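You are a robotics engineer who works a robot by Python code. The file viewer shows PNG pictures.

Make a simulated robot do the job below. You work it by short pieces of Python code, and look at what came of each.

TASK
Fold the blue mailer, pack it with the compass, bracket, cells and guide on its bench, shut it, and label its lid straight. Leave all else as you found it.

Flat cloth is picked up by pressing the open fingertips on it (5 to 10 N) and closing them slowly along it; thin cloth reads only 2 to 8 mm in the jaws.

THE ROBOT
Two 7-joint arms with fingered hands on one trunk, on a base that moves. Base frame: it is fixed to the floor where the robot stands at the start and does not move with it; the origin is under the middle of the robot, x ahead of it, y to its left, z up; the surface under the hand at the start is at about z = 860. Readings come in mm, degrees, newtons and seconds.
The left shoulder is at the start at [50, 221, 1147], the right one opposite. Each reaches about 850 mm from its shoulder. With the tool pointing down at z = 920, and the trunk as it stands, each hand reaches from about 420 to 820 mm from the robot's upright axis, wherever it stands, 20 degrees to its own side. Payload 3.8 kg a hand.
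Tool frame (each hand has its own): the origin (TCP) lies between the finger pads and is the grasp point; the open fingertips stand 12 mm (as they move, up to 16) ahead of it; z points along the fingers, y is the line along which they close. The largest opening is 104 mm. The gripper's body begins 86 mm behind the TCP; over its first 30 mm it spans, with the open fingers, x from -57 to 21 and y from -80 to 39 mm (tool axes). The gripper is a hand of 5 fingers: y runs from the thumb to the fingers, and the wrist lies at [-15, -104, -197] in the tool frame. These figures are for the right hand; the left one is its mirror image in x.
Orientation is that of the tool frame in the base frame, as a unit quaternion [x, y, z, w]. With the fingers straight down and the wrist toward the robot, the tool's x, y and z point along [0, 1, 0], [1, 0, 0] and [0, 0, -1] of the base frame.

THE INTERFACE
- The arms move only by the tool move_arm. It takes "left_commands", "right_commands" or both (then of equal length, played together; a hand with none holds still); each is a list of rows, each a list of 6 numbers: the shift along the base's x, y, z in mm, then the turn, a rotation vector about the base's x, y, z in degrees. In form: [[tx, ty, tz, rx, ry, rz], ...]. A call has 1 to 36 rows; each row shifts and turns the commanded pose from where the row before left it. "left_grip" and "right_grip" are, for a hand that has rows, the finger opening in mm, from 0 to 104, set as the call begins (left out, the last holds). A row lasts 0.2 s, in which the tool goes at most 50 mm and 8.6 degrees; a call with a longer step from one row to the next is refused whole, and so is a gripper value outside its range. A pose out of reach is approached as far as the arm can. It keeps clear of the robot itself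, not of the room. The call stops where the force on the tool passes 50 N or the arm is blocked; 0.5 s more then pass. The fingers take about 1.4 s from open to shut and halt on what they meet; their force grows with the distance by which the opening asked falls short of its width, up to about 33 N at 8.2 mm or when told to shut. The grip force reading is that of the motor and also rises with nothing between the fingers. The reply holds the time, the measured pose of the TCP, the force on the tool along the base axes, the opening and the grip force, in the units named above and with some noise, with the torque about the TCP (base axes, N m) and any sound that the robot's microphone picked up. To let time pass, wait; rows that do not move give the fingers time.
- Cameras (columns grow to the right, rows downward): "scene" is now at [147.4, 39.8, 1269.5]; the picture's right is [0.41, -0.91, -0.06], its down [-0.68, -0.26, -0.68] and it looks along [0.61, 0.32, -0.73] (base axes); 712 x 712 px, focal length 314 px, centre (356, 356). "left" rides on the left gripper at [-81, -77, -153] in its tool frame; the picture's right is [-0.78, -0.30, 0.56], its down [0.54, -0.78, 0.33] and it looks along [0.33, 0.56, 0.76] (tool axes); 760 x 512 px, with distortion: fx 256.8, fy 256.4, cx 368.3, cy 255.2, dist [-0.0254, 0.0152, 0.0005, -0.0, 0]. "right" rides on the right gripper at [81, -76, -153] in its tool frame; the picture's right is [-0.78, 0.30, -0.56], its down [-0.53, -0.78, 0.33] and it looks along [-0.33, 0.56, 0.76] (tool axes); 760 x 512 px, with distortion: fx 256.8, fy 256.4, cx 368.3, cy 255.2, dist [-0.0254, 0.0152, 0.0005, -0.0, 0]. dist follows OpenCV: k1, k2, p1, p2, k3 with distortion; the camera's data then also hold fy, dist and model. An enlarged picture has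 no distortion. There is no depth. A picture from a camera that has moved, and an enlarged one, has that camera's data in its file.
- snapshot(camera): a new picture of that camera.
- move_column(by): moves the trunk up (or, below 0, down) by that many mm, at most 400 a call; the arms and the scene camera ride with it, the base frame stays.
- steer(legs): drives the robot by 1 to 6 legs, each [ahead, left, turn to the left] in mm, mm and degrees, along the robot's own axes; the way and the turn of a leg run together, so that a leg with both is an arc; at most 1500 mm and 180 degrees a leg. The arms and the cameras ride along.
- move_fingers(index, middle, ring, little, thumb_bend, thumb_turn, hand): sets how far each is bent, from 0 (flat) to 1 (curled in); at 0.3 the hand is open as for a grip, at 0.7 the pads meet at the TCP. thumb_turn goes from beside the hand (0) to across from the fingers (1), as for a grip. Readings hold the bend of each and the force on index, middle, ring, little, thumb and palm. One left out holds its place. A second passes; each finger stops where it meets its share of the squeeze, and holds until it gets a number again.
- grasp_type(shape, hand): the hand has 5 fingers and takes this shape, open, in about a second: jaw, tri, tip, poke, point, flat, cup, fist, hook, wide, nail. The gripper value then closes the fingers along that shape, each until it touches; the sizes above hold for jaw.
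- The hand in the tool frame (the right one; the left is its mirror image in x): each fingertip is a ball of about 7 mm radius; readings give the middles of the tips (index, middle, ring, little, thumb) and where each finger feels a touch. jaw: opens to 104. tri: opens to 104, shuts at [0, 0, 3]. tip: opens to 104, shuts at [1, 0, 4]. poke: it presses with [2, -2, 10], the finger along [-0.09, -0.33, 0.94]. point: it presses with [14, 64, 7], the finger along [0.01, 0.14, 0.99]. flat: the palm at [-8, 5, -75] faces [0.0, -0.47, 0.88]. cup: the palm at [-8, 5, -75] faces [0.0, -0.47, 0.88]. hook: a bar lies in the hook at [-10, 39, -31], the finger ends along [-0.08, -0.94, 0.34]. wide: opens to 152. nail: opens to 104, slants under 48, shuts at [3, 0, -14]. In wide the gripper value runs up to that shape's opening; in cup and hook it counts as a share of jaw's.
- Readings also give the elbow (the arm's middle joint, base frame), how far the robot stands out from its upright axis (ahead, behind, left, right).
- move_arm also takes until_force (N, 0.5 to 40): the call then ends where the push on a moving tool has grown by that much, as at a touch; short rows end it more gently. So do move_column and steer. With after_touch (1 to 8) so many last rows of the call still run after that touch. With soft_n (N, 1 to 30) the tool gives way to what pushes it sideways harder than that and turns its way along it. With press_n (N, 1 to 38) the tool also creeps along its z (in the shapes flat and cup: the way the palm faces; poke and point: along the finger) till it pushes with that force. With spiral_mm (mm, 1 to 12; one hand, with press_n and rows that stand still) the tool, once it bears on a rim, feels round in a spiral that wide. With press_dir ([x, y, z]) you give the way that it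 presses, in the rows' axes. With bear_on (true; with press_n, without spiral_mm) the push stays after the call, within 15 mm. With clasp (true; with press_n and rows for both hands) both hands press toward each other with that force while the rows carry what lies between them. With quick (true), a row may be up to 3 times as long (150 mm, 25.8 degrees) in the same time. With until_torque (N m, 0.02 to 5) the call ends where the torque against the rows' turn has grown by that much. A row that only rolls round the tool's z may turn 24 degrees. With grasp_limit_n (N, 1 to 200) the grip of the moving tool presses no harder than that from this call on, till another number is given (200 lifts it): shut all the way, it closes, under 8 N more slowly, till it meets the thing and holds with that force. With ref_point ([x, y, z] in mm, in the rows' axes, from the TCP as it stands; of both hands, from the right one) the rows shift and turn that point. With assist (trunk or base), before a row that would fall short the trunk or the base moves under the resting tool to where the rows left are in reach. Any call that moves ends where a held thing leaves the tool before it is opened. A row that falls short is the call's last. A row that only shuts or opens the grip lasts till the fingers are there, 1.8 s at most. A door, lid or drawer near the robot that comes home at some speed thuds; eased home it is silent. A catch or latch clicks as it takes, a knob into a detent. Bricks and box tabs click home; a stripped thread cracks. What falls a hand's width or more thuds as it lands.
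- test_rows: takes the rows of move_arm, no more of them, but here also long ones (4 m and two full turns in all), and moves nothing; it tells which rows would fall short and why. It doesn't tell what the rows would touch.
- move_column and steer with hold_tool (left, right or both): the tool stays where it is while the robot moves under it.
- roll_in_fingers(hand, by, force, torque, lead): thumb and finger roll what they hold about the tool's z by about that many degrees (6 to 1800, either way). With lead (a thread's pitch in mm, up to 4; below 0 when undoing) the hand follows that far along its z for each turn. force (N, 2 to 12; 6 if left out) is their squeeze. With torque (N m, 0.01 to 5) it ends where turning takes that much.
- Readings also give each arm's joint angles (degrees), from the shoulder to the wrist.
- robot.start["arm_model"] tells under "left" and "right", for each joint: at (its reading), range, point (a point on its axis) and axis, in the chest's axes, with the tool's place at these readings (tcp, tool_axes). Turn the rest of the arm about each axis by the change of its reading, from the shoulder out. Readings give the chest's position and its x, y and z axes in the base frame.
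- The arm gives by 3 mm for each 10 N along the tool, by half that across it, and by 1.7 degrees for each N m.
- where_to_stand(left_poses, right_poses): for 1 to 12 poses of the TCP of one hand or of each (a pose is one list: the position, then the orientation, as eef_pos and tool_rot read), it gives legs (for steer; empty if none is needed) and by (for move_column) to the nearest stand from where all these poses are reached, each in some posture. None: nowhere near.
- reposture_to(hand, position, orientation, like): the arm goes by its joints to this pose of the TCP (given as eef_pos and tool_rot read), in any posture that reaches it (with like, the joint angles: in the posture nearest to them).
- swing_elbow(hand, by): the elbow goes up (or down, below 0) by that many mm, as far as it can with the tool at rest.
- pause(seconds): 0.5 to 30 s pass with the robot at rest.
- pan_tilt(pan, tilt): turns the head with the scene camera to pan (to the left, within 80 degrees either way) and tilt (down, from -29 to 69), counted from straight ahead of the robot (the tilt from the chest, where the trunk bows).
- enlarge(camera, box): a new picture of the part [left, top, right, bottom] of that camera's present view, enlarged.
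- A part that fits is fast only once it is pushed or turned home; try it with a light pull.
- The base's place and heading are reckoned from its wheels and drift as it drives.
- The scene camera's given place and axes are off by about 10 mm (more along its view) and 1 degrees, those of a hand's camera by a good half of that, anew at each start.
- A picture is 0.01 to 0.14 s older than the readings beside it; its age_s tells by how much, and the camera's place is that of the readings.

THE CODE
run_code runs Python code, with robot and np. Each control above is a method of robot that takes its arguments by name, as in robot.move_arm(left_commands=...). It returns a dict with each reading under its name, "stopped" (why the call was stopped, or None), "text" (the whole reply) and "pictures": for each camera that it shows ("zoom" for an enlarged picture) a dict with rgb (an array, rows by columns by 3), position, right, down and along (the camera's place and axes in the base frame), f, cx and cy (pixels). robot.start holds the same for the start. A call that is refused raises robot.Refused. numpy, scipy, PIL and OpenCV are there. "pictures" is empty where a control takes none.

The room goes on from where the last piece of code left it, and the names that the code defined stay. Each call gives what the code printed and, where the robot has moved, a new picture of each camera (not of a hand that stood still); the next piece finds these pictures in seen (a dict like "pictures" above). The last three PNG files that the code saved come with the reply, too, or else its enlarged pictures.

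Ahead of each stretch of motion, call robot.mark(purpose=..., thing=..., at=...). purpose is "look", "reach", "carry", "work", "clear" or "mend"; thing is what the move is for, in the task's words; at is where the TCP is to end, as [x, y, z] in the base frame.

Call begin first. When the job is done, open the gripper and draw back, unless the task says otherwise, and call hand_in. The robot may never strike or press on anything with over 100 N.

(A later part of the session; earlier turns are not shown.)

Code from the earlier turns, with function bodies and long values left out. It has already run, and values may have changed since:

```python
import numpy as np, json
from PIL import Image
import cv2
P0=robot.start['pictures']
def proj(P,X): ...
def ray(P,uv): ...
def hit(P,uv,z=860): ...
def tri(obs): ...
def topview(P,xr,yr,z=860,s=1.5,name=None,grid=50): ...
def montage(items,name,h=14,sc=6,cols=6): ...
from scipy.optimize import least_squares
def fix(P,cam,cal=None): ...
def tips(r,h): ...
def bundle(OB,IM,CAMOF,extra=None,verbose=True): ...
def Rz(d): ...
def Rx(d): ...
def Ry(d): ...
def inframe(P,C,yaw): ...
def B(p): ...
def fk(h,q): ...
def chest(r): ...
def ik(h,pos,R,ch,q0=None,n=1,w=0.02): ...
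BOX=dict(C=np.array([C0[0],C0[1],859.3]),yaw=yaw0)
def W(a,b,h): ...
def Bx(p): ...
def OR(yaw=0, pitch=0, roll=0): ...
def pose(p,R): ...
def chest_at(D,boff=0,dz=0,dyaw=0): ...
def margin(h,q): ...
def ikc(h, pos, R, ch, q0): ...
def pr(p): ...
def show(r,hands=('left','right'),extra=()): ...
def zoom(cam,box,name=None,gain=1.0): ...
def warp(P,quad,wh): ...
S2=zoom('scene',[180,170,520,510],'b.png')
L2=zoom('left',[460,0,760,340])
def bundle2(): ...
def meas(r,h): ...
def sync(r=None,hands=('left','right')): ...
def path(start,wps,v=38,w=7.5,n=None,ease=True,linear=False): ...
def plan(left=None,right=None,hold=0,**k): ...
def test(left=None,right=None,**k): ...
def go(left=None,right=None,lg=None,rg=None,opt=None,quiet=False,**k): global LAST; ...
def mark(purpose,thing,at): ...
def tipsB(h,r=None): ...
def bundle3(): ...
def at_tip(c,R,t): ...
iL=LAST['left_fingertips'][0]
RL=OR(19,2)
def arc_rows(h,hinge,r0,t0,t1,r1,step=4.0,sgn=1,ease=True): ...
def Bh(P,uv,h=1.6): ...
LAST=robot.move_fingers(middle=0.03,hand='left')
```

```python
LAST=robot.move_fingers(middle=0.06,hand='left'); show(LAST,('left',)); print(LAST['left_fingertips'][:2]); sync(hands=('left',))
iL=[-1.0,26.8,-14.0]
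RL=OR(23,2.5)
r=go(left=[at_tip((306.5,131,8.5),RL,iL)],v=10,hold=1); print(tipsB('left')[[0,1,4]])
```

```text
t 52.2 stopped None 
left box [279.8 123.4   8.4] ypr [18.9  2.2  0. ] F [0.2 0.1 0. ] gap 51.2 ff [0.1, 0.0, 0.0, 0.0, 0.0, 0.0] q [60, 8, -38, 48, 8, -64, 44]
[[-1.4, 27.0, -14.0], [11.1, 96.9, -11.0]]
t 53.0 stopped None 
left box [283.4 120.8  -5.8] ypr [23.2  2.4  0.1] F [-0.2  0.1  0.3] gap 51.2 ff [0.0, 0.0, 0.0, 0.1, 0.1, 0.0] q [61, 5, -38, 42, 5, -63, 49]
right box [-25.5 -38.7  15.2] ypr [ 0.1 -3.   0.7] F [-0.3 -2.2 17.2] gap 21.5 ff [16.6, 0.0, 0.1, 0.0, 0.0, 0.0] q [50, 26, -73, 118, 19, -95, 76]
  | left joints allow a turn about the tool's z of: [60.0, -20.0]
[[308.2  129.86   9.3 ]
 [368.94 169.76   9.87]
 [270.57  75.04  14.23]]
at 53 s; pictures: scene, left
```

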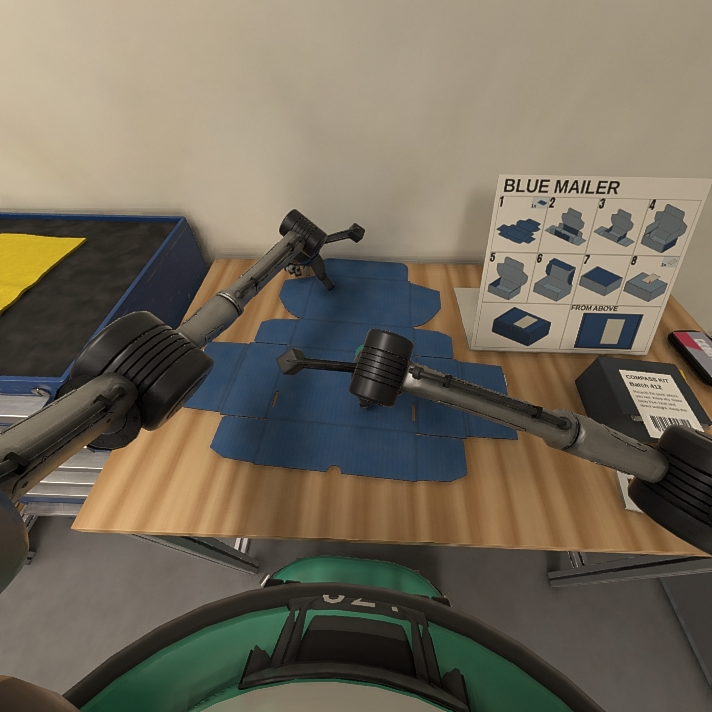

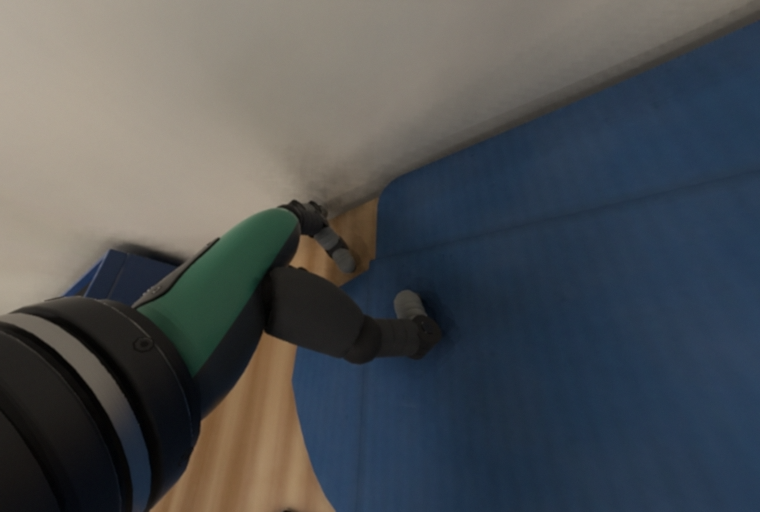

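```python
mark('work','blue mailer (back wall and lid)',W(270,115,-8))
d=Rz(BOX['yaw']+20)@np.array([-1,0,0.])
rows=[[0]*6]*3+[list(d*1.6)+[0,0,0]]*9+[[0]*6]*2
r=LAST=robot.move_arm(left_commands=rows,press_n=4.5); show(r,('left',)); sync(hands=('left',)); print(tipsB('left')[[0,1,4]],r['left_fingertips'][0],r.get('left_touch'))
Za=zoom('left',[330,235,390,280],'a.png',1.8)
```

```text
t 56.3 stopped None 
left box [272.6 116.8  -6.7] ypr [23.1  2.7 -0.1] F [4.8 0.6 5.4] gap 55.7 ff [7.8, 0.1, 0.1, 0.0, 0.1, 0.0] q [58, 7, -38, 49, 4, -65, 51]
  | left joints allow a turn about the tool's z of: [70.0, -20.0]
[[301.97 128.96   8.  ]
 [358.2  165.62   9.46]
 [259.52  71.    12.28]] [-0.3, 32.4, -13.2] [[-0.8, 28.7, -7.9], None, None, None, None]
at 56 s; pictures: scene, left, a.png
```

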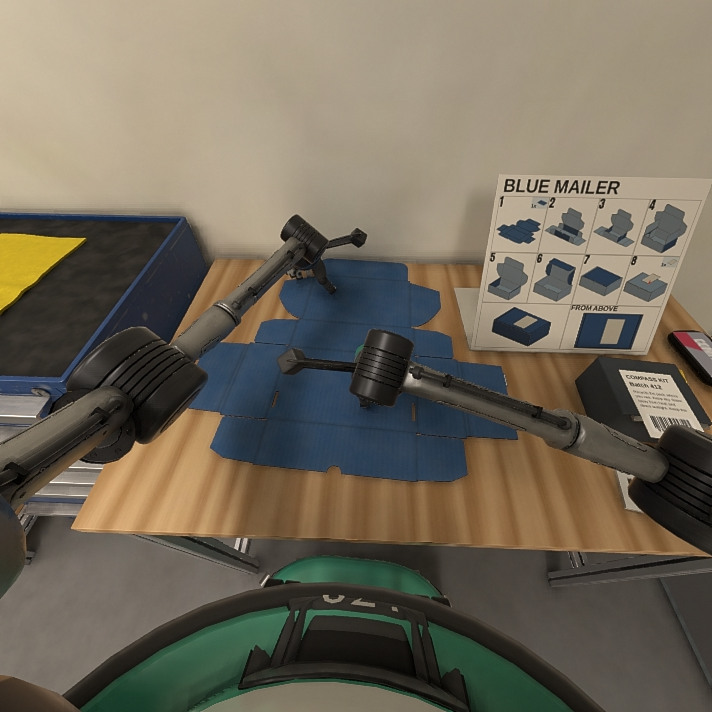

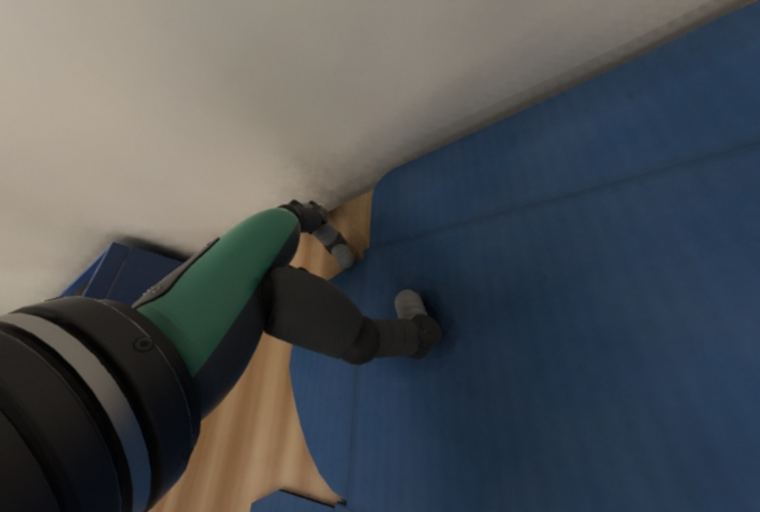

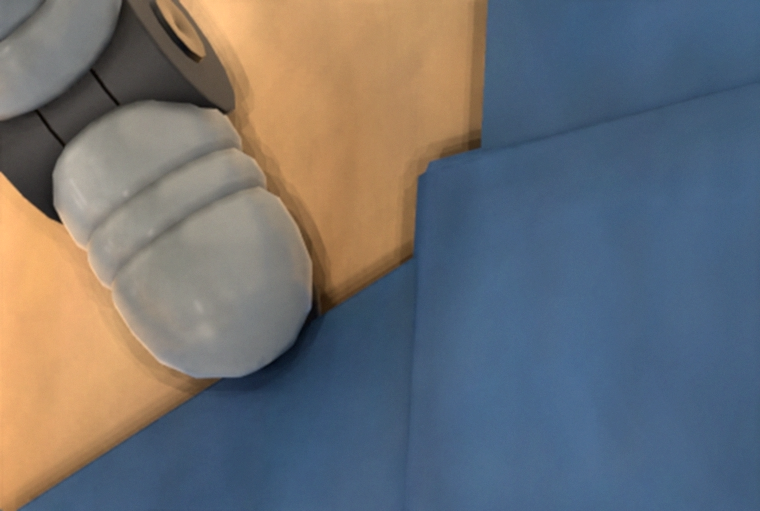

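```python
rows=[list(d*1.0)+[0,0,0]]*2+[list(d*k+[0,0,z])+[0,0,0] for k,z in ((0,1.5),(0,1.5),(0.1,2),(0.2,3),(0.3,3),(0.3,3),(0.4,3),(0.4,3),(0.5,3),(0.5,3))]
r=LAST=robot.move_arm(left_commands=rows); show(r,('left',)); sync(hands=('left',)); print(tipsB('left')[[0,1,4]],r['left_fingertips'][0],r.get('left_touch'))
if r['left_finger forces'][0]>1.5:
    r=LAST=robot.move_fingers(middle=0.6,hand='left'); show(r,('left',)); print(r['left_fingertips'][:2],r['left_bend'],r.get('left_touch'))
Za=zoom('left',[310,215,400,290],'a.png',1.8)
```

```text
t 59.2 stopped None 
left box [265.7 115.7  15.1] ypr [22.9  2.3  0. ] F [5.8 1.6 0.1] gap 58.1 ff [6.4, 0.0, 0.0, 0.0, 0.0, 0.1] q [57, 8, -38, 54, 5, -70, 50]
  | left joints allow a turn about the tool's z of: [70.0, -30.0]
[[296.6  127.75  29.03]
 [351.49 164.3   30.6 ]
 [252.57  69.95  34.22]] [-0.9, 33.7, -12.6] [[4.1, 31.6, -6.5], None, None, None, None]
t 60.6 stopped None 
left box [265.6 116.1  15.3] ypr [23.1  2.4  0. ] F [ 5.5  3.7 -0.5] gap 57.8 ff [6.4, 1.1, 0.0, 0.0, 0.0, 0.0] q [57, 8, -38, 54, 5, -70, 50]
[[-0.9, 33.7, -12.6], [12.0, 31.4, 7.6]] [0.56, 0.49, 0.95, 0.96, 0.43, 0.72] [[2.8, 31.6, -5.5], [13.5, 32.2, -2.7], None, None, None]
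at 61 s; pictures: scene, left, a.png
```

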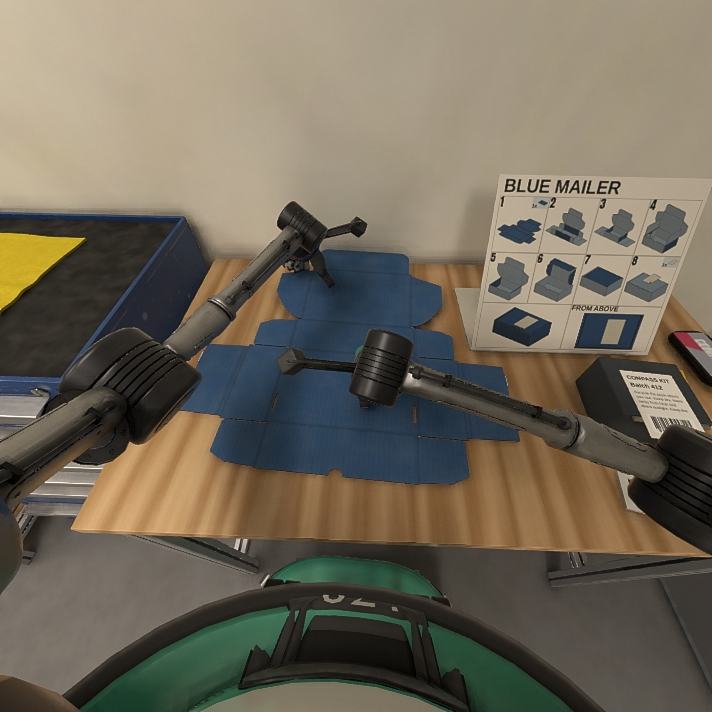

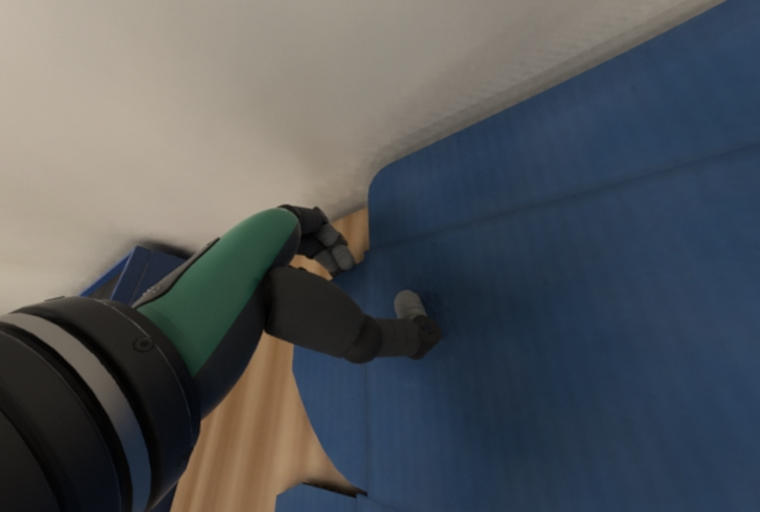

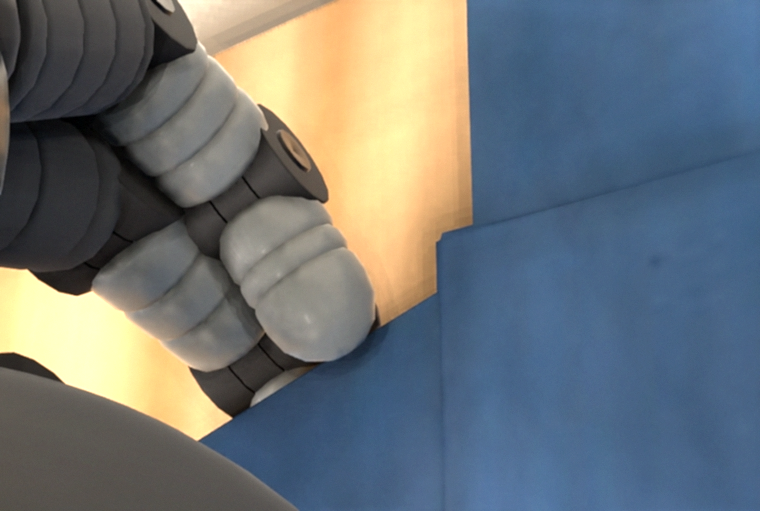

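```python
def mir(poly,sa=1,sb=1): return [(sa*a,sb*b) for a,b in poly]
ear=[(81.5,122.5),(81.5,192),(87,197.5),(138.2,197.5),(150.7,173),(153.5,122.5)]
wing=[(158,114.5),(161,130),(174,150),(197,169),(224.2,182),(281,182.5),(303.5,115)]
PAN={'base':(None,None,[(-79,-124),(-79,124),(79,124),(79,-124)]),
 'front':('base',('a',-79,-1),[(-79,-123),(-156,-123),(-156,123),(-79,123)]),
 'back':('base',('a',79,1),[(79,-123),(157,-123),(157,123),(79,123)]),
 'lid':('back',('a',157,1),[(157,-115),(310,-115),(310,115),(157,115)]),
 'tuck':('lid',('a',310,1),[(310,-110),(360,-110),(373,-104),(379,-91),(379,91),(373,104),(360,110),(310,110)])}
for s,n in ((1,'L'),(-1,'R')):
    PAN['eF'+n]=('front',('b',122.5*s,s),mir(ear,-1,s)); PAN['eB'+n]=('back',('b',122.5*s,s),mir(ear,1,s))
    PAN['w'+n]=('lid',('b',114.5*s,s),mir(wing,1,s))
    PAN['o'+n]=('base',('b',124*s,s),mir([(-80,124),(-80,203.8),(80,203.8),(80,124)],1,s))
    PAN['t'+n]=('o'+n,('b',203.5*s,s),mir([(-76.5,203.5),(-76.5,209.5),(76.5,209.5),(76.5,203.5)],1,s))
    PAN['i'+n]=('t'+n,('b',209.5*s,s),mir([(-76,209.5),(-73,284.7),(73,284.7),(76,209.5)],1,s))
ANG={k:0.0 for k in PAN if k!='base'}
HH=1.6
def ptf(k,ang):
    par,hg,_=PAN[k]
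    if par is None: return np.eye(3),np.zeros(3)
    Rp,tp=ptf(par,ang); ax,c,s=hg
    R=Ry(-s*ang[k]) if ax=='a' else Rx(s*ang[k]); p=np.array([c,0,HH]) if ax=='a' else np.array([0,c,HH])
    return Rp@R, Rp@(p-R@p)+tp
def PB(k,a,b,n=0,ang=None):
    R,t=ptf(k,ang or ANG); return R@np.array([a,b,HH+n],float)+t
def overlay(P,name=None,gain=1.4,ang=None,keys=None):
    F=fix(P,P['cam']); im=np.ascontiguousarray(np.clip(P['rgb']*gain,0,255).astype(np.uint8))
    for k in keys or PAN:
        pts=np.array([W(*PB(k,a,b,0,ang)) for a,b in PAN[k][2]])
        pts=np.vstack([np.linspace(pts[i],pts[(i+1)%len(pts)],6) for i in range(len(pts))])
        uv=proj(F,pts)
        if np.isfinite(uv).all() and np.abs(uv).max()<2e4: cv2.polylines(im,[np.int32((uv-0.5)*16)],True,(255,255,0),1,cv2.LINE_AA,4)
    if name: Image.fromarray(im).save(name)
    return im
def fitbox(obs,free=(),pose=True,apply=True,prior=0.02):
    # obs: (picture, uv, panel, a, b)
    free=list(free); C=BOX['C'].copy(); y0=BOX['yaw']
    def un(p):
        a=dict(ANG); a.update(zip(free,p[3:])); return a
    Fs=[fix(o[0],o[0]['cam']) for o in obs]
    p0=np.array([C[0],C[1],y0]+[ANG[k] for k in free])
    def f(p):
        a=un(p); res=[]
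        for F,(P,uv,k,aa,bb) in zip(Fs,obs):
            X=Rz(p[2])@PB(k,aa,bb,0,a)+[p[0],p[1],C[2]]
            res+=list((proj(F,X)-uv)*np.linalg.norm(X-F['position'])/F['f'])
        return np.concatenate([res,(p[:3]-p0[:3])*(0.02 if pose else 100),(p[3:]-p0[3:])*prior])
    s=least_squares(f,p0,loss='soft_l1'); p=s.x
    print('shift',np.round(Rz(-y0)@np.array([p[0]-C[0],p[1]-C[1],0]),1)[:2],'dyaw',round(p[2]-y0,2),{k:round(v,1) for k,v in zip(free,p[3:])},'res mm',np.round(np.linalg.norm(s.fun[:2*len(obs)].reshape(-1,2),axis=1),1))
    if apply: BOX['C']=np.array([p[0],p[1],C[2]]); BOX['yaw']=float(p[2]); ANG.update(un(p))
r=LAST=robot.move_fingers(index=0.42,middle=0.53,hand='left'); show(r); print(r['left_fingertips'][:2],r['left_bend'],r.get('left_touch'))
Sa=zoom('scene',[170,190,530,550],'a.png',1.3)
Za=zoom('left',[310,215,400,290],'b.png',1.8)
```

```text
t 62.5 stopped None 
left box [264.9 114.5  14.6] ypr [23.1  2.3  0.2] F [ 1.4  0.2 -0.6] gap 51.9 ff [0.1, 0.1, 0.0, 0.0, 0.0, 0.0] q [57, 8, -38, 54, 5, -70, 50]
right box [-24.5 -37.7  15. ] ypr [ 0.  -3.   0.6] F [-0.3 -1.  17.4] gap 20.7 ff [16.7, 0.0, 0.0, 0.0, 0.0, 0.0] q [50, 26, -73, 118, 19, -95, 76]
[[-6.6, 28.5, -3.0], [11.0, 29.6, 3.9]] [0.58, 0.52, 0.95, 0.96, 0.43, 0.72] None
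at 63 s; pictures: scene, left, a.png, b.png
```

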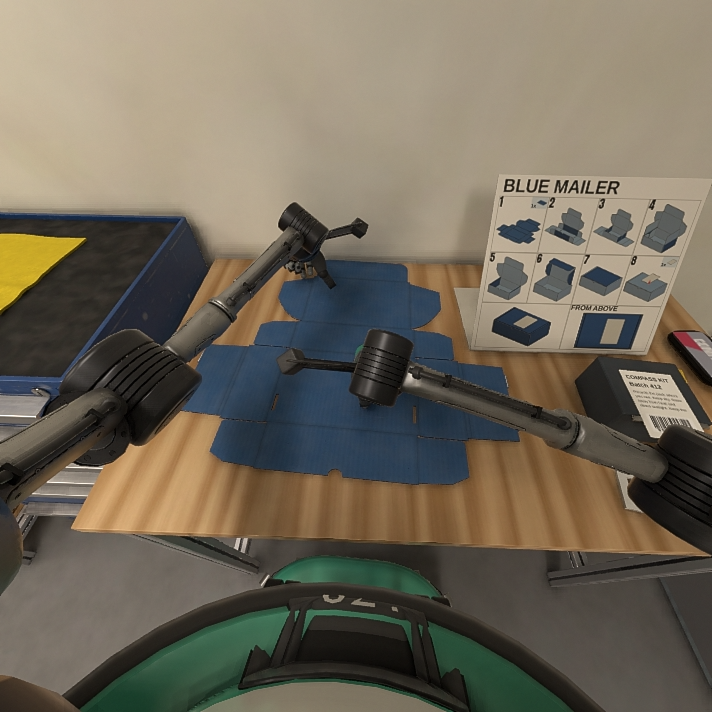

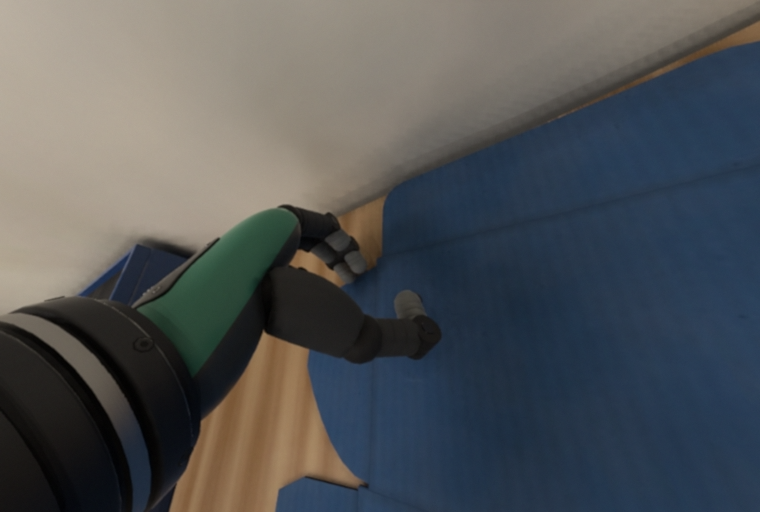

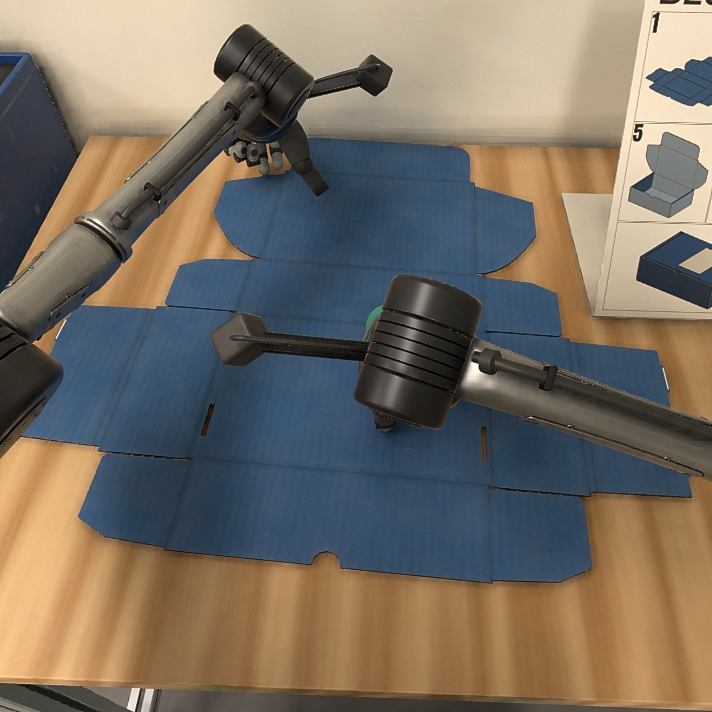

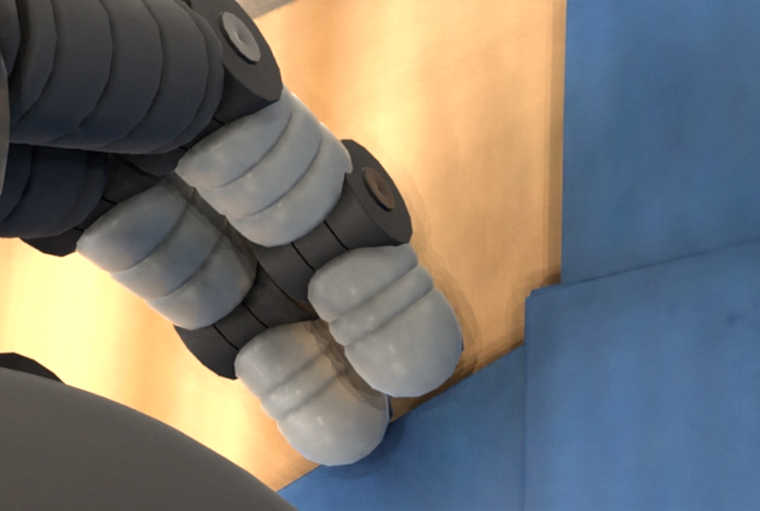

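```python
fitbox([(Sa,(208.5,419.5),'base',-42.3,119.5),(Sa,(484,444),'base',-42.3,-119.5),(Sa,(691,496),'iR',-73,-284.7),(Sa,(657,351),'iR',73,-284.7),(Sa,(67,307),'iL',73,284.7),(Sa,(591,570),'eFR',-138.2,-197.5),(Sa,(79,517),'eFL',-138.2,197.5),(Sa,(491,582),'front',-156,-123),(Sa,(166,549),'front',-156,123),(Sa,(532,203),'wR',281,-182.5),(Sa,(224,181),'wL',281,182.5),(Sa,(178,265),'eBL',138.2,197.5),(Za,(528,293),'lid',310,115)])
sync(hands=('left',))
mark('mend','blue mailer (back wall and lid)',at_tip((307,131,8.5),OR(20,2.5),iL)[0])
RL=OR(20,2.5)
r=go(left=[at_tip((300,131,38),RL,iL)],lg=36,n=2,quiet=True); print(r['left_fingertips'],r['left_bend'])
```

```text
shift [-5.4 -0.7] dyaw 0.65 {} res mm [0.7 0.4 0.2 1.7 9.3 2.2 0.8 0.7 1.1 0.8 1.9 1.4 0.9]
[[-3.2, 19.9, -16.0], [9.2, -4.3, -48.6], [25.1, -7.8, -56.6], [36.3, -8.1, -62.9], [-1.6, -19.7, -16.8]] [0.72, 0.94, 0.96, 0.97, 0.49, 1.0]
at 63 s; pictures: scene, left
```

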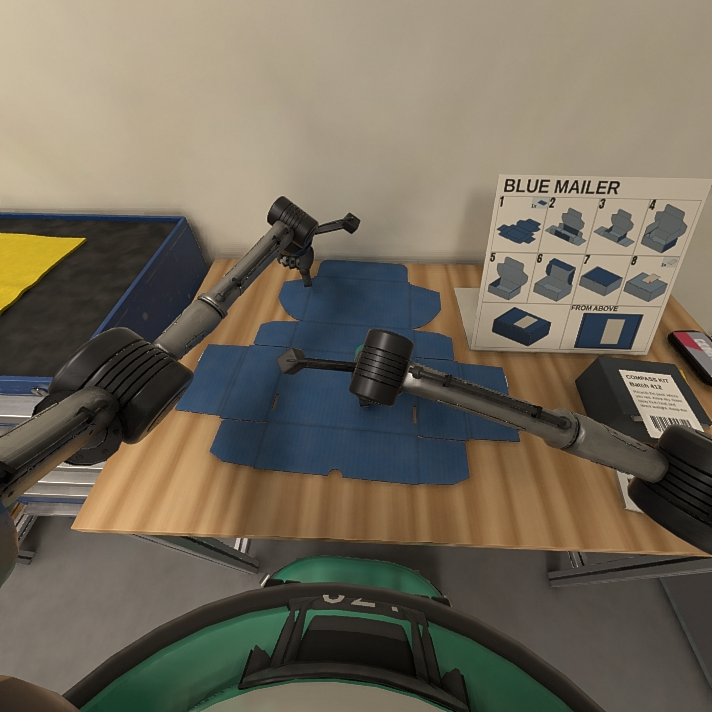

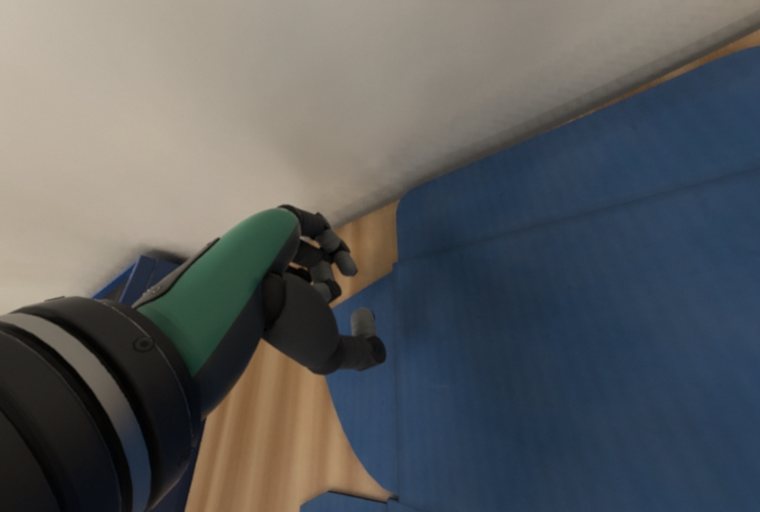

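```python
LAST=robot.move_fingers(middle=0.065,thumb_turn=0.75,hand='left'); print(LAST['left_fingertips'],LAST['left_bend'])
LAST=robot.pause(seconds=1.5); print(LAST['left_fingertips'],LAST['left_bend'],LAST['left_finger forces'])
print(tipsB('left')[[0,1,4]])
```

```text
[[-1.4, 26.0, -12.8], [11.2, 17.5, -12.7], [25.1, -7.0, -55.7], [37.4, -8.3, -62.3], [-36.0, -27.0, -19.9]] [0.65, 0.72, 0.95, 0.96, 0.48, 0.77]
[[-2.1, 24.8, -12.8], [10.1, 75.0, -4.1], [25.1, -7.0, -55.7], [37.4, -8.3, -62.3], [-36.0, -27.0, -19.9]] [0.67, 0.21, 0.95, 0.96, 0.48, 0.71] [0.1, 0.0, 0.1, 0.0, 0.1, 0.0]
[[298.98 130.41  37.35]
 [342.1  159.42  30.72]
 [261.99  80.53  42.42]]
at 66 s; pictures: scene, left
```

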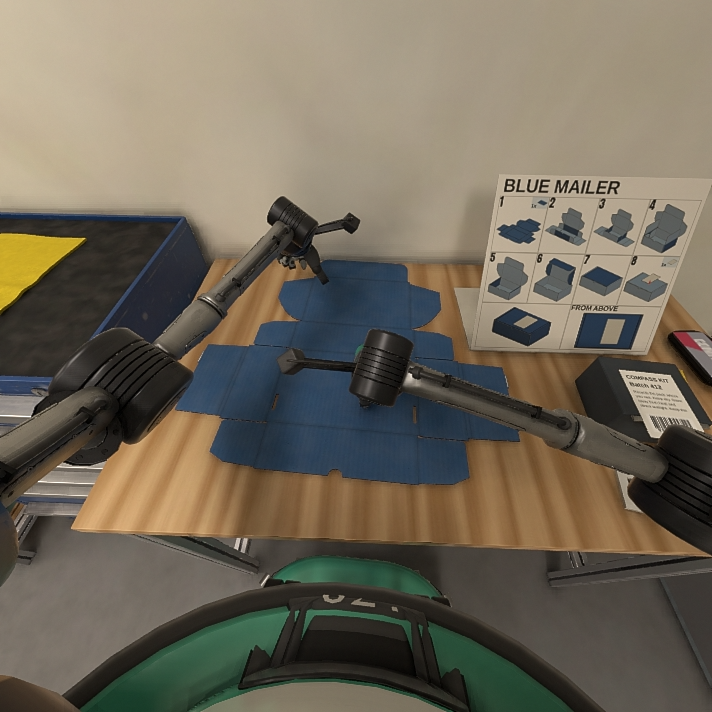

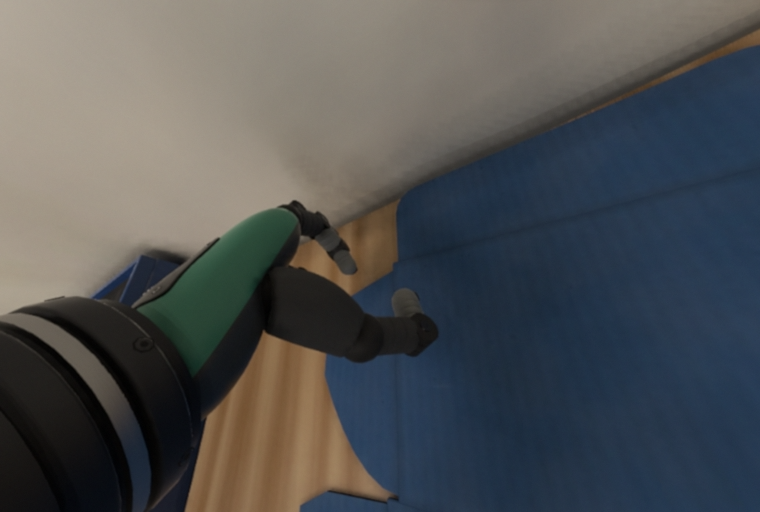

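```python
iL=[-1.5,24.8,-12.8]
r=go(left=[at_tip((306,131,22),RL,iL),at_tip((307,131,9),RL,iL)],v=7,hold=1,quiet=True); print(tipsB('left')[[0,1,4]],r['left_finger forces'])
mark('work','blue mailer (back wall and lid)',W(268,117,16))
d=Rz(BOX['yaw']+20)@np.array([-1,0,0.])
rows=[[0]*6]*3+[list(d*1.7)+[0,0,0]]*9+[[0]*6]*1
r=LAST=robot.move_arm(left_commands=rows,press_n=4.5); show(r,('left',)); print(tipsB('left')[[0,1,4]],r['left_fingertips'][0],r.get('left_touch'))
Fl=(Rz(-BOX['yaw'])@np.array(r['left_ft_force']))
if Fl[0]>3.5 and r['left_finger forces'][1]<1:
    rows=[list(d*0.7)+[0,0,0]]*2+[list(d*k+[0,0,z])+[0,0,0] for k,z in ((0,1.5),(0,1.5),(0.1,2),(0.2,3),(0.2,3),(0.2,3),(0.3,3),(0.3,3),(0.4,3),(0.4,3))]
    r=LAST=robot.move_arm(left_commands=rows); show(r,('left',)); sync(hands=('left',)); print(tipsB('left')[[0,1,4]],r['left_fingertips'][0],r.get('left_touch'))
    if r['left_finger forces'][0]>1.5:
        r=LAST=robot.move_fingers(middle=0.63,hand='left'); show(r,('left',)); print(r['left_fingertips'][:2],r['left_bend'],r.get('left_touch'))
        r=LAST=robot.pause(seconds=0.6); show(r); print(r['left_fingertips'][:2],r['left_bend'],r.get('left_touch'))
Za=zoom('left',[310,215,400,290],'a.png',1.8)
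```

```text
[[307.9  130.33   9.14]
 [372.23 168.75  11.64]
 [270.85  80.48  14.11]] [0.1, 0.1, 0.0, 0.1, 0.1, 0.0]
t 70.9 stopped None 
left box [271.9 119.   -6.2] ypr [20.1  2.8 -0.4] F [6.4 0.9 4.7] gap 51.1 ff [7.6, 0.0, 0.1, 0.0, 2.3, 0.1] q [55, 9, -37, 54, 5, -66, 48]
  | left joints allow a turn about the tool's z of: [70.0, -30.0]
[[299.4  127.31   8.74]
 [359.72 163.51  10.76]
 [256.89  77.74  12.35]] [-1.7, 29.4, -13.5] [[0.5, 26.0, -7.9], None, None, None, [-33.4, -29.8, -10.5]]
t 72.4 stopped stopped in row 6 (left hand): the held thing left the tool; the commanded pose is now the measured one 
left box [270.7 119.4  -5.5] ypr [20.2  2.7 -0.3] F [3.4 3.3 0. ] gap 49.6 ff [4.6, 0.0, 0.1, 0.1, 0.6, 0.1] q [55, 9, -37, 54, 5, -66, 48]
  | left joints allow a turn about the tool's z of: [70.0, -30.0]
  | stopped in row 6 (left hand): the held thing left the tool; the commanded pose is now the measured one
[[298.26 127.8    9.4 ]
 [358.48 164.17  11.34]
 [256.31  79.74  11.78]] [-1.7, 29.4, -13.5] [[2.9, 26.0, -7.3], None, None, None, [-30.0, -30.1, -9.9]]
t 73.8 stopped None 
left box [273.3 119.2   3.2] ypr [19.9  4.6 -0.4] F [3.  1.9 9.7] gap 43.5 ff [0.0, 9.6, 0.0, 0.0, 0.0, 0.0] q [55, 10, -37, 56, 4, -66, 49]
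[[-1.8, 25.0, -14.2], [13.7, 72.1, 1.7]] [0.68, 0.22, 0.95, 0.96, 0.47, 0.78] [None, [12.1, 77.6, 7.2], None, None, None]
t 74.4 stopped None 
left box [273.3 119.5   3.3] ypr [20.1  4.7 -0.4] F [ 3.7  2.3 10.1] gap 43.5 ff [0.1, 9.9, 0.0, 0.0, 0.0, 0.0] q [55, 10, -37, 56, 4, -66, 49]
right box [-20.4 -36.4  16.5] ypr [-0.5 -2.9  0.3] F [ 2.2  1.1 18.3] gap 20.6 ff [5.4, 12.0, 0.0, 0.1, 0.1, 0.1] q [50, 26, -73, 117, 19, -95, 76]
[[-1.8, 25.0, -14.2], [13.7, 72.1, 1.7]] [0.68, 0.23, 0.95, 0.96, 0.47, 0.78] [None, [12.3, 75.0, 9.4], None, None, None]
at 74 s; pictures: scene, left, a.png
```

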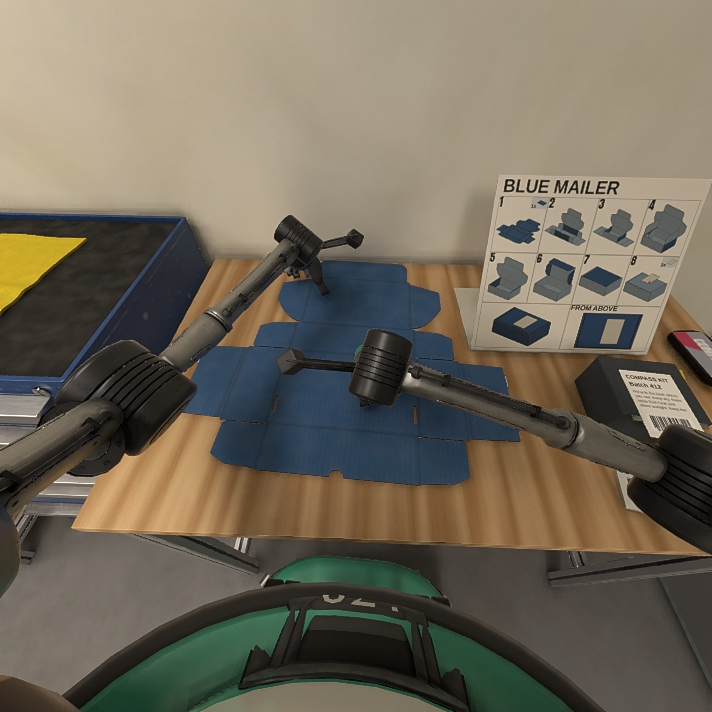

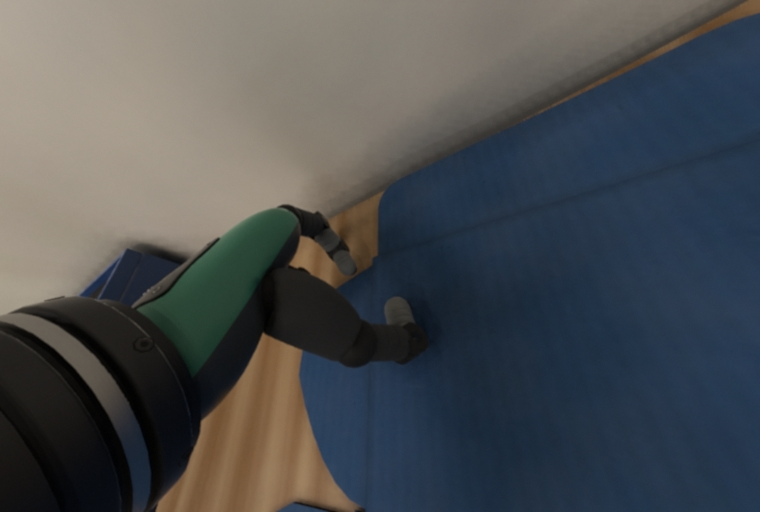

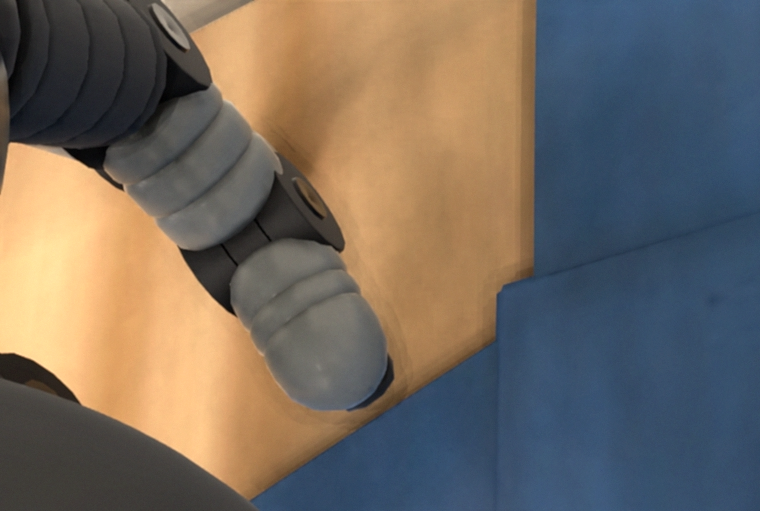

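```python
from scipy.ndimage import map_coordinates
def autofit(Ps,keys,free=(),pose=True,rng=(7,4,2),verbose=True,prior=0.02):
    free=list(free); C0_=BOX['C'].copy(); y0_=BOX['yaw']
    S=[]
    for k in keys:
        poly=np.array(PAN[k][2],float); cen=poly.mean(0)
        for i in range(len(poly)):
            p,q=poly[i],poly[(i+1)%len(poly)]; L=np.linalg.norm(q-p)
            if L<12: continue
            n=np.array([q[1]-p[1],p[0]-q[0]])/L
            if n@(p-cen)<0: n=-n
            for s in np.arange(4,L-3,7): S.append((k,p+(q-p)*s/L,n,(q-p)/L))
    ks=sorted(set(s[0] for s in S)); idx={k:np.array([i for i,s in enumerate(S) if s[0]==k]) for k in ks}
    Pf=np.array([s[1] for s in S]);Nf=np.array([s[2] for s in S]);Tf=np.array([s[3] for s in S])
    def world(p,Q):
        a=dict(ANG); a.update(zip(free,p[3:])); X=np.zeros((len(S),3))
        for k in ks:
            R,t=ptf(k,a); X[idx[k]]=np.c_[Q[idx[k]],np.full(len(idx[k]),HH)]@R.T+t
        return X@Rz(p[2]).T+[p[0],p[1],C0_[2]]
    p0=np.array([C0_[0],C0_[1],y0_]+[ANG[k] for k in free]); p=p0.copy()
    Fs=[fix(P,P['cam']) for P in Ps]; Ims=[]
    for P in Ps:
        im=cv2.GaussianBlur(P['rgb'].astype(np.float32),(0,0),0.7); Ims.append((im[...,2]-im[...,0])/(im.sum(2)+15))
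    for rr in rng:
        T=[]
        for F,im in zip(Fs,Ims):
            X=world(p,Pf); uv=proj(F,X); tg=proj(F,world(p,Pf+Tf))-uv; nn=proj(F,world(p,Pf+Nf))-uv
            n=np.c_[tg[:,1],-tg[:,0]]; n/=np.linalg.norm(n,axis=1)[:,None]; n*=np.sign((n*nn).sum(1))[:,None]
            sc=F['f']/np.linalg.norm(X-F['position'],axis=1); out=[]
            for i in range(len(S)):
                if not np.isfinite(uv[i]).all(): continue
                m=rr*sc[i]+3; ts=np.arange(-m,m,0.5); xy=uv[i]+ts[:,None]*n[i]
                if xy.min()<1 or xy[:,0].max()>im.shape[1]-1 or xy[:,1].max()>im.shape[0]-1: continue
                v=map_coordinates(im,[xy[:,1]-.5,xy[:,0]-.5],order=1)
                if v[:3].mean()<0.14 or v[-3:].mean()>-0.045: continue
                j=np.argmax(v<(v[:3].mean()+v[-3:].mean())/2)
                out.append((i,xy[j],n[i],sc[i]))
            T.append(out)
        def f(p):
            X=world(p,Pf); res=[]
            for F,out in zip(Fs,T):
                if not out: continue
                i=[o[0] for o in out]; res+=list(((proj(F,X[i])-np.array([o[1] for o in out]))*np.array([o[2] for o in out])).sum(1)/np.array([o[3] for o in out]))
            return np.concatenate([res,(p[:3]-p0[:3])*(0.02 if pose else 100),(p[3:]-p0[3:])*prior])
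        s=least_squares(f,p,loss='soft_l1',f_scale=0.7); p=s.x
    BOX['C']=np.array([p[0],p[1],C0_[2]]); BOX['yaw']=float(p[2]); ANG.update(zip(free,map(float,p[3:])))
    if verbose: print('shift',np.round(Rz(-y0_)@np.array([p[0]-C0_[0],p[1]-C0_[1],0]),1)[:2],'dyaw',round(p[2]-y0_,2),{k:round(ANG[k],1) for k in free},'n',[len(t) for t in T],'med',round(float(np.median(np.abs(s.fun))),2))
mark('mend','blue mailer (back wall and lid)',at_tip((304,131,22),RL,iL)[0])
r=go(left=[at_tip((298,129,20),RL,iL),at_tip((302,131,24),RL,iL)],n=3,quiet=True)
LAST=robot.move_fingers(middle=0.065,thumb_turn=0.62,hand='left'); show(LAST,('left',)); print(LAST['left_fingertips'],LAST['left_bend'])
Sa=zoom('scene',[170,190,530,550]); La=zoom('left',[280,0,760,512])
autofit([Sa,La],list(PAN)); overlay(Sa,'a.png'); overlay(La,'b.png'); print(tipsB('left')[[0,1,4]])
```

```text
t 76.8 stopped None 
left box [279.4 123.5   9.8] ypr [20.1  2.6  0. ] F [0.4 0.6 0.2] gap 51.8 ff [0.1, 0.0, 0.0, 0.0, 0.1, 0.0] q [58, 9, -36, 52, 6, -67, 46]
[[-1.7, 24.0, -13.0], [10.8, 98.3, -12.0], [25.1, -7.0, -55.7], [37.4, -8.3, -62.3], [-45.3, -26.3, -23.9]] [0.68, 0.06, 0.95, 0.96, 0.47, 0.62]
shift [-2.  -1.1] dyaw 0.28 {} n [257, 41] med 0.73
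[[304.58 129.57  23.87]
 [370.23 166.48  26.25]
 [271.6   71.36  32.45]]
at 77 s; pictures: scene, left, a.png, b.png
```

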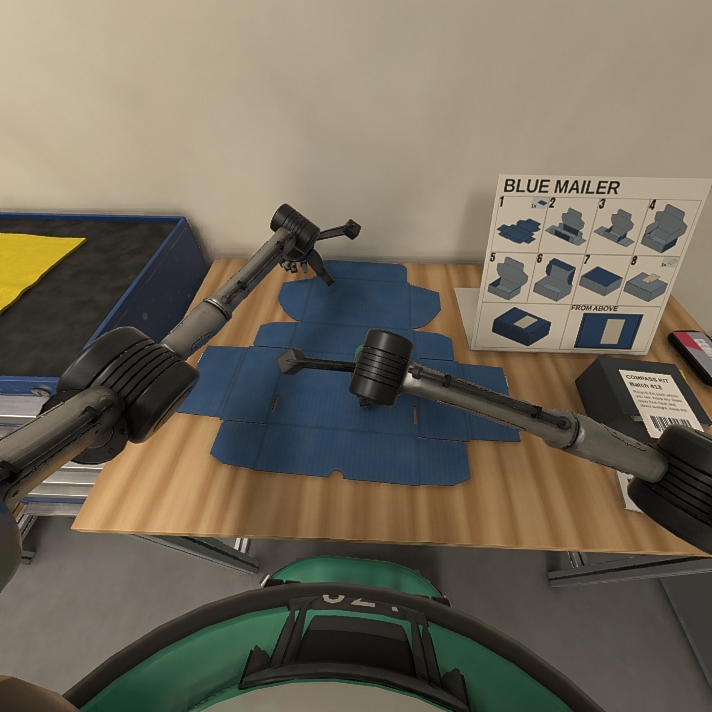

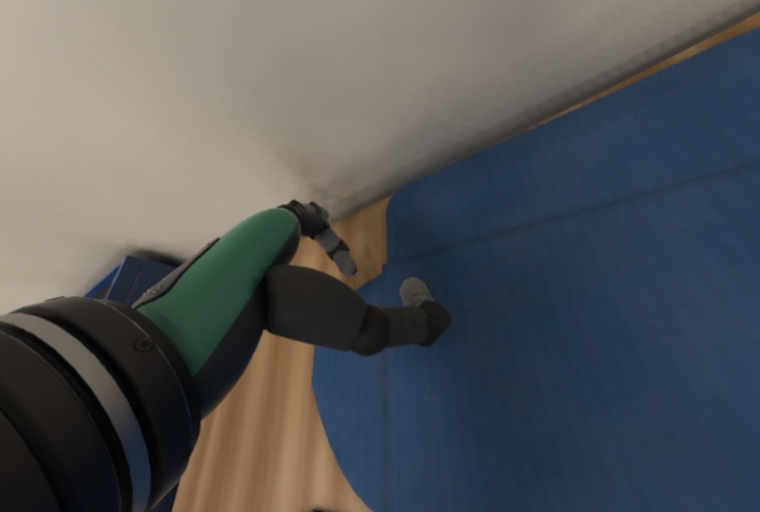

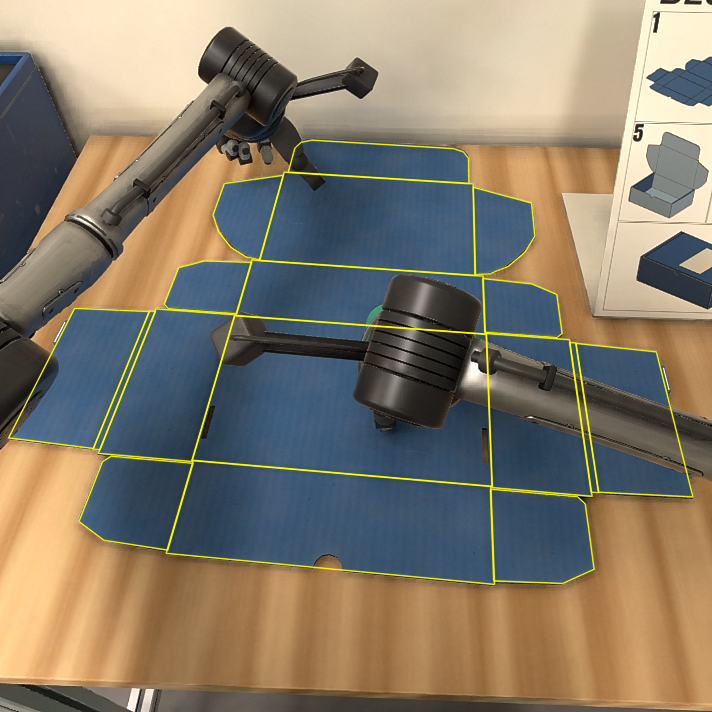

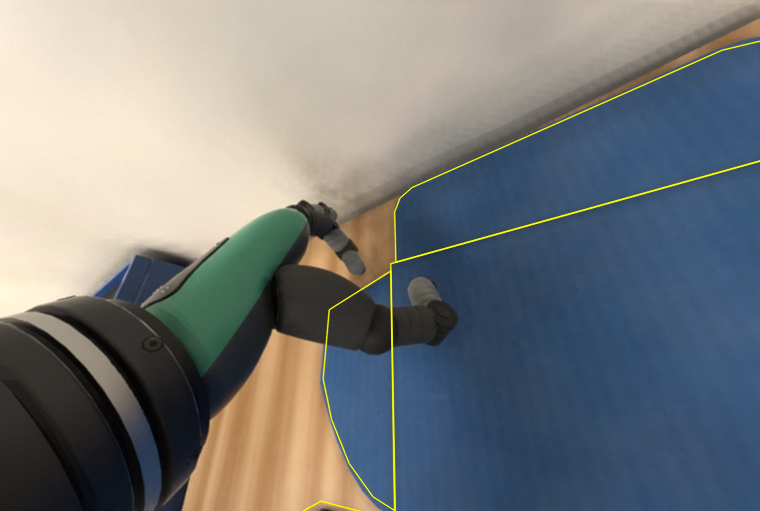

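```python
iL=[-1.7,24.3,-13.0]; RL=OR(20,2.5)
r=go(left=[at_tip((307,131,9),RL,iL)],v=7,quiet=True); print(tipsB('left')[[0,1,4]],r['left_finger forces'])
mark('work','blue mailer (back wall and lid)',W(270,117,16))
d=Rz(BOX['yaw']+20)@np.array([-1,0,0.])
rows=[[0]*6]*3+[list(d*1.6)+[0,0,0]]*9+[[0]*6]*1
r=LAST=robot.move_arm(left_commands=rows,press_n=4.5); show(r,('left',)); print(tipsB('left')[[0,1,4]],r['left_fingertips'][0],r.get('left_touch'))
Fl=(Rz(-BOX['yaw'])@np.array(r['left_ft_force']))
if Fl[0]>3.5 and r['left_finger forces'][1]<1 and r['left_finger forces'][4]<0.5 and not r['stopped']:
    rows=[list(d*0.7)+[0,0,0]]*2+[list(d*k+[0,0,z])+[0,0,0] for k,z in ((0,1.5),(0,1.5),(0.1,2),(0.2,3),(0.2,3),(0.2,3),(0.3,3),(0.3,3),(0.4,3),(0.4,3.5))]
    r=LAST=robot.move_arm(left_commands=rows); show(r,('left',)); sync(hands=('left',)); print(tipsB('left')[[0,1,4]],r['left_fingertips'][0],r.get('left_touch'))
    if r['left_finger forces'][0]>1.5 and not r['stopped'] and tipsB('left')[0][2]>26:
        r=LAST=robot.move_fingers(middle=0.63,hand='left'); show(r,('left',)); print(r['left_fingertips'][:2],r['left_bend'],r.get('left_touch'))
Za=zoom('left',[310,215,400,290],'a.png',1.8)
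```

```text
[[307.02 128.56   8.57]
 [373.9  165.91  10.71]
 [274.04  70.34  17.15]] [0.0, 0.0, 0.0, 0.0, 0.0, 0.0]
t 80.8 stopped None 
left box [274.2 118.7  -7.7] ypr [19.7  3.1 -0.1] F [7.1 0.6 4.8] gap 56.8 ff [9.5, 0.0, 0.1, 0.0, 0.1, 0.1] q [55, 9, -37, 54, 5, -66, 48]
  | left joints allow a turn about the tool's z of: [70.0, -30.0]
[[302.1  127.19   7.49]
 [363.57 162.28   9.3 ]
 [263.51  66.87  14.86]] [-1.5, 29.9, -13.6] [[-0.5, 25.9, -8.0], None, None, None, None]
t 83.6 stopped None 
left box [270.1 118.3  13.5] ypr [19.8  2.6 -0.1] F [ 4.6  2.4 -0.4] gap 56.8 ff [5.1, 0.1, 0.0, 0.0, 0.0, 0.0] q [55, 10, -36, 58, 5, -70, 47]
  | left joints allow a turn about the tool's z of: [70.0, -40.0]
[[297.59 127.7   27.73]
 [359.52 162.    29.67]
 [259.65  66.45  36.28]] [-0.5, 29.7, -12.9] [[3.4, 25.1, -6.0], None, None, None, None]
t 85.1 stopped None 
left box [269.2 115.4  15.2] ypr [19.8  2.8  0. ] F [3.2 1.6 0.5] gap 51.2 ff [0.1, 5.2, 0.1, 0.1, 0.1, 0.0] q [55, 10, -36, 58, 5, -70, 47]
[[-2.5, 23.5, -13.9], [11.0, 29.0, 7.0]] [0.69, 0.52, 0.95, 0.96, 0.47, 0.62] [None, [14.0, 27.7, 14.1], None, None, None]
at 85 s; pictures: scene, left, a.png
```

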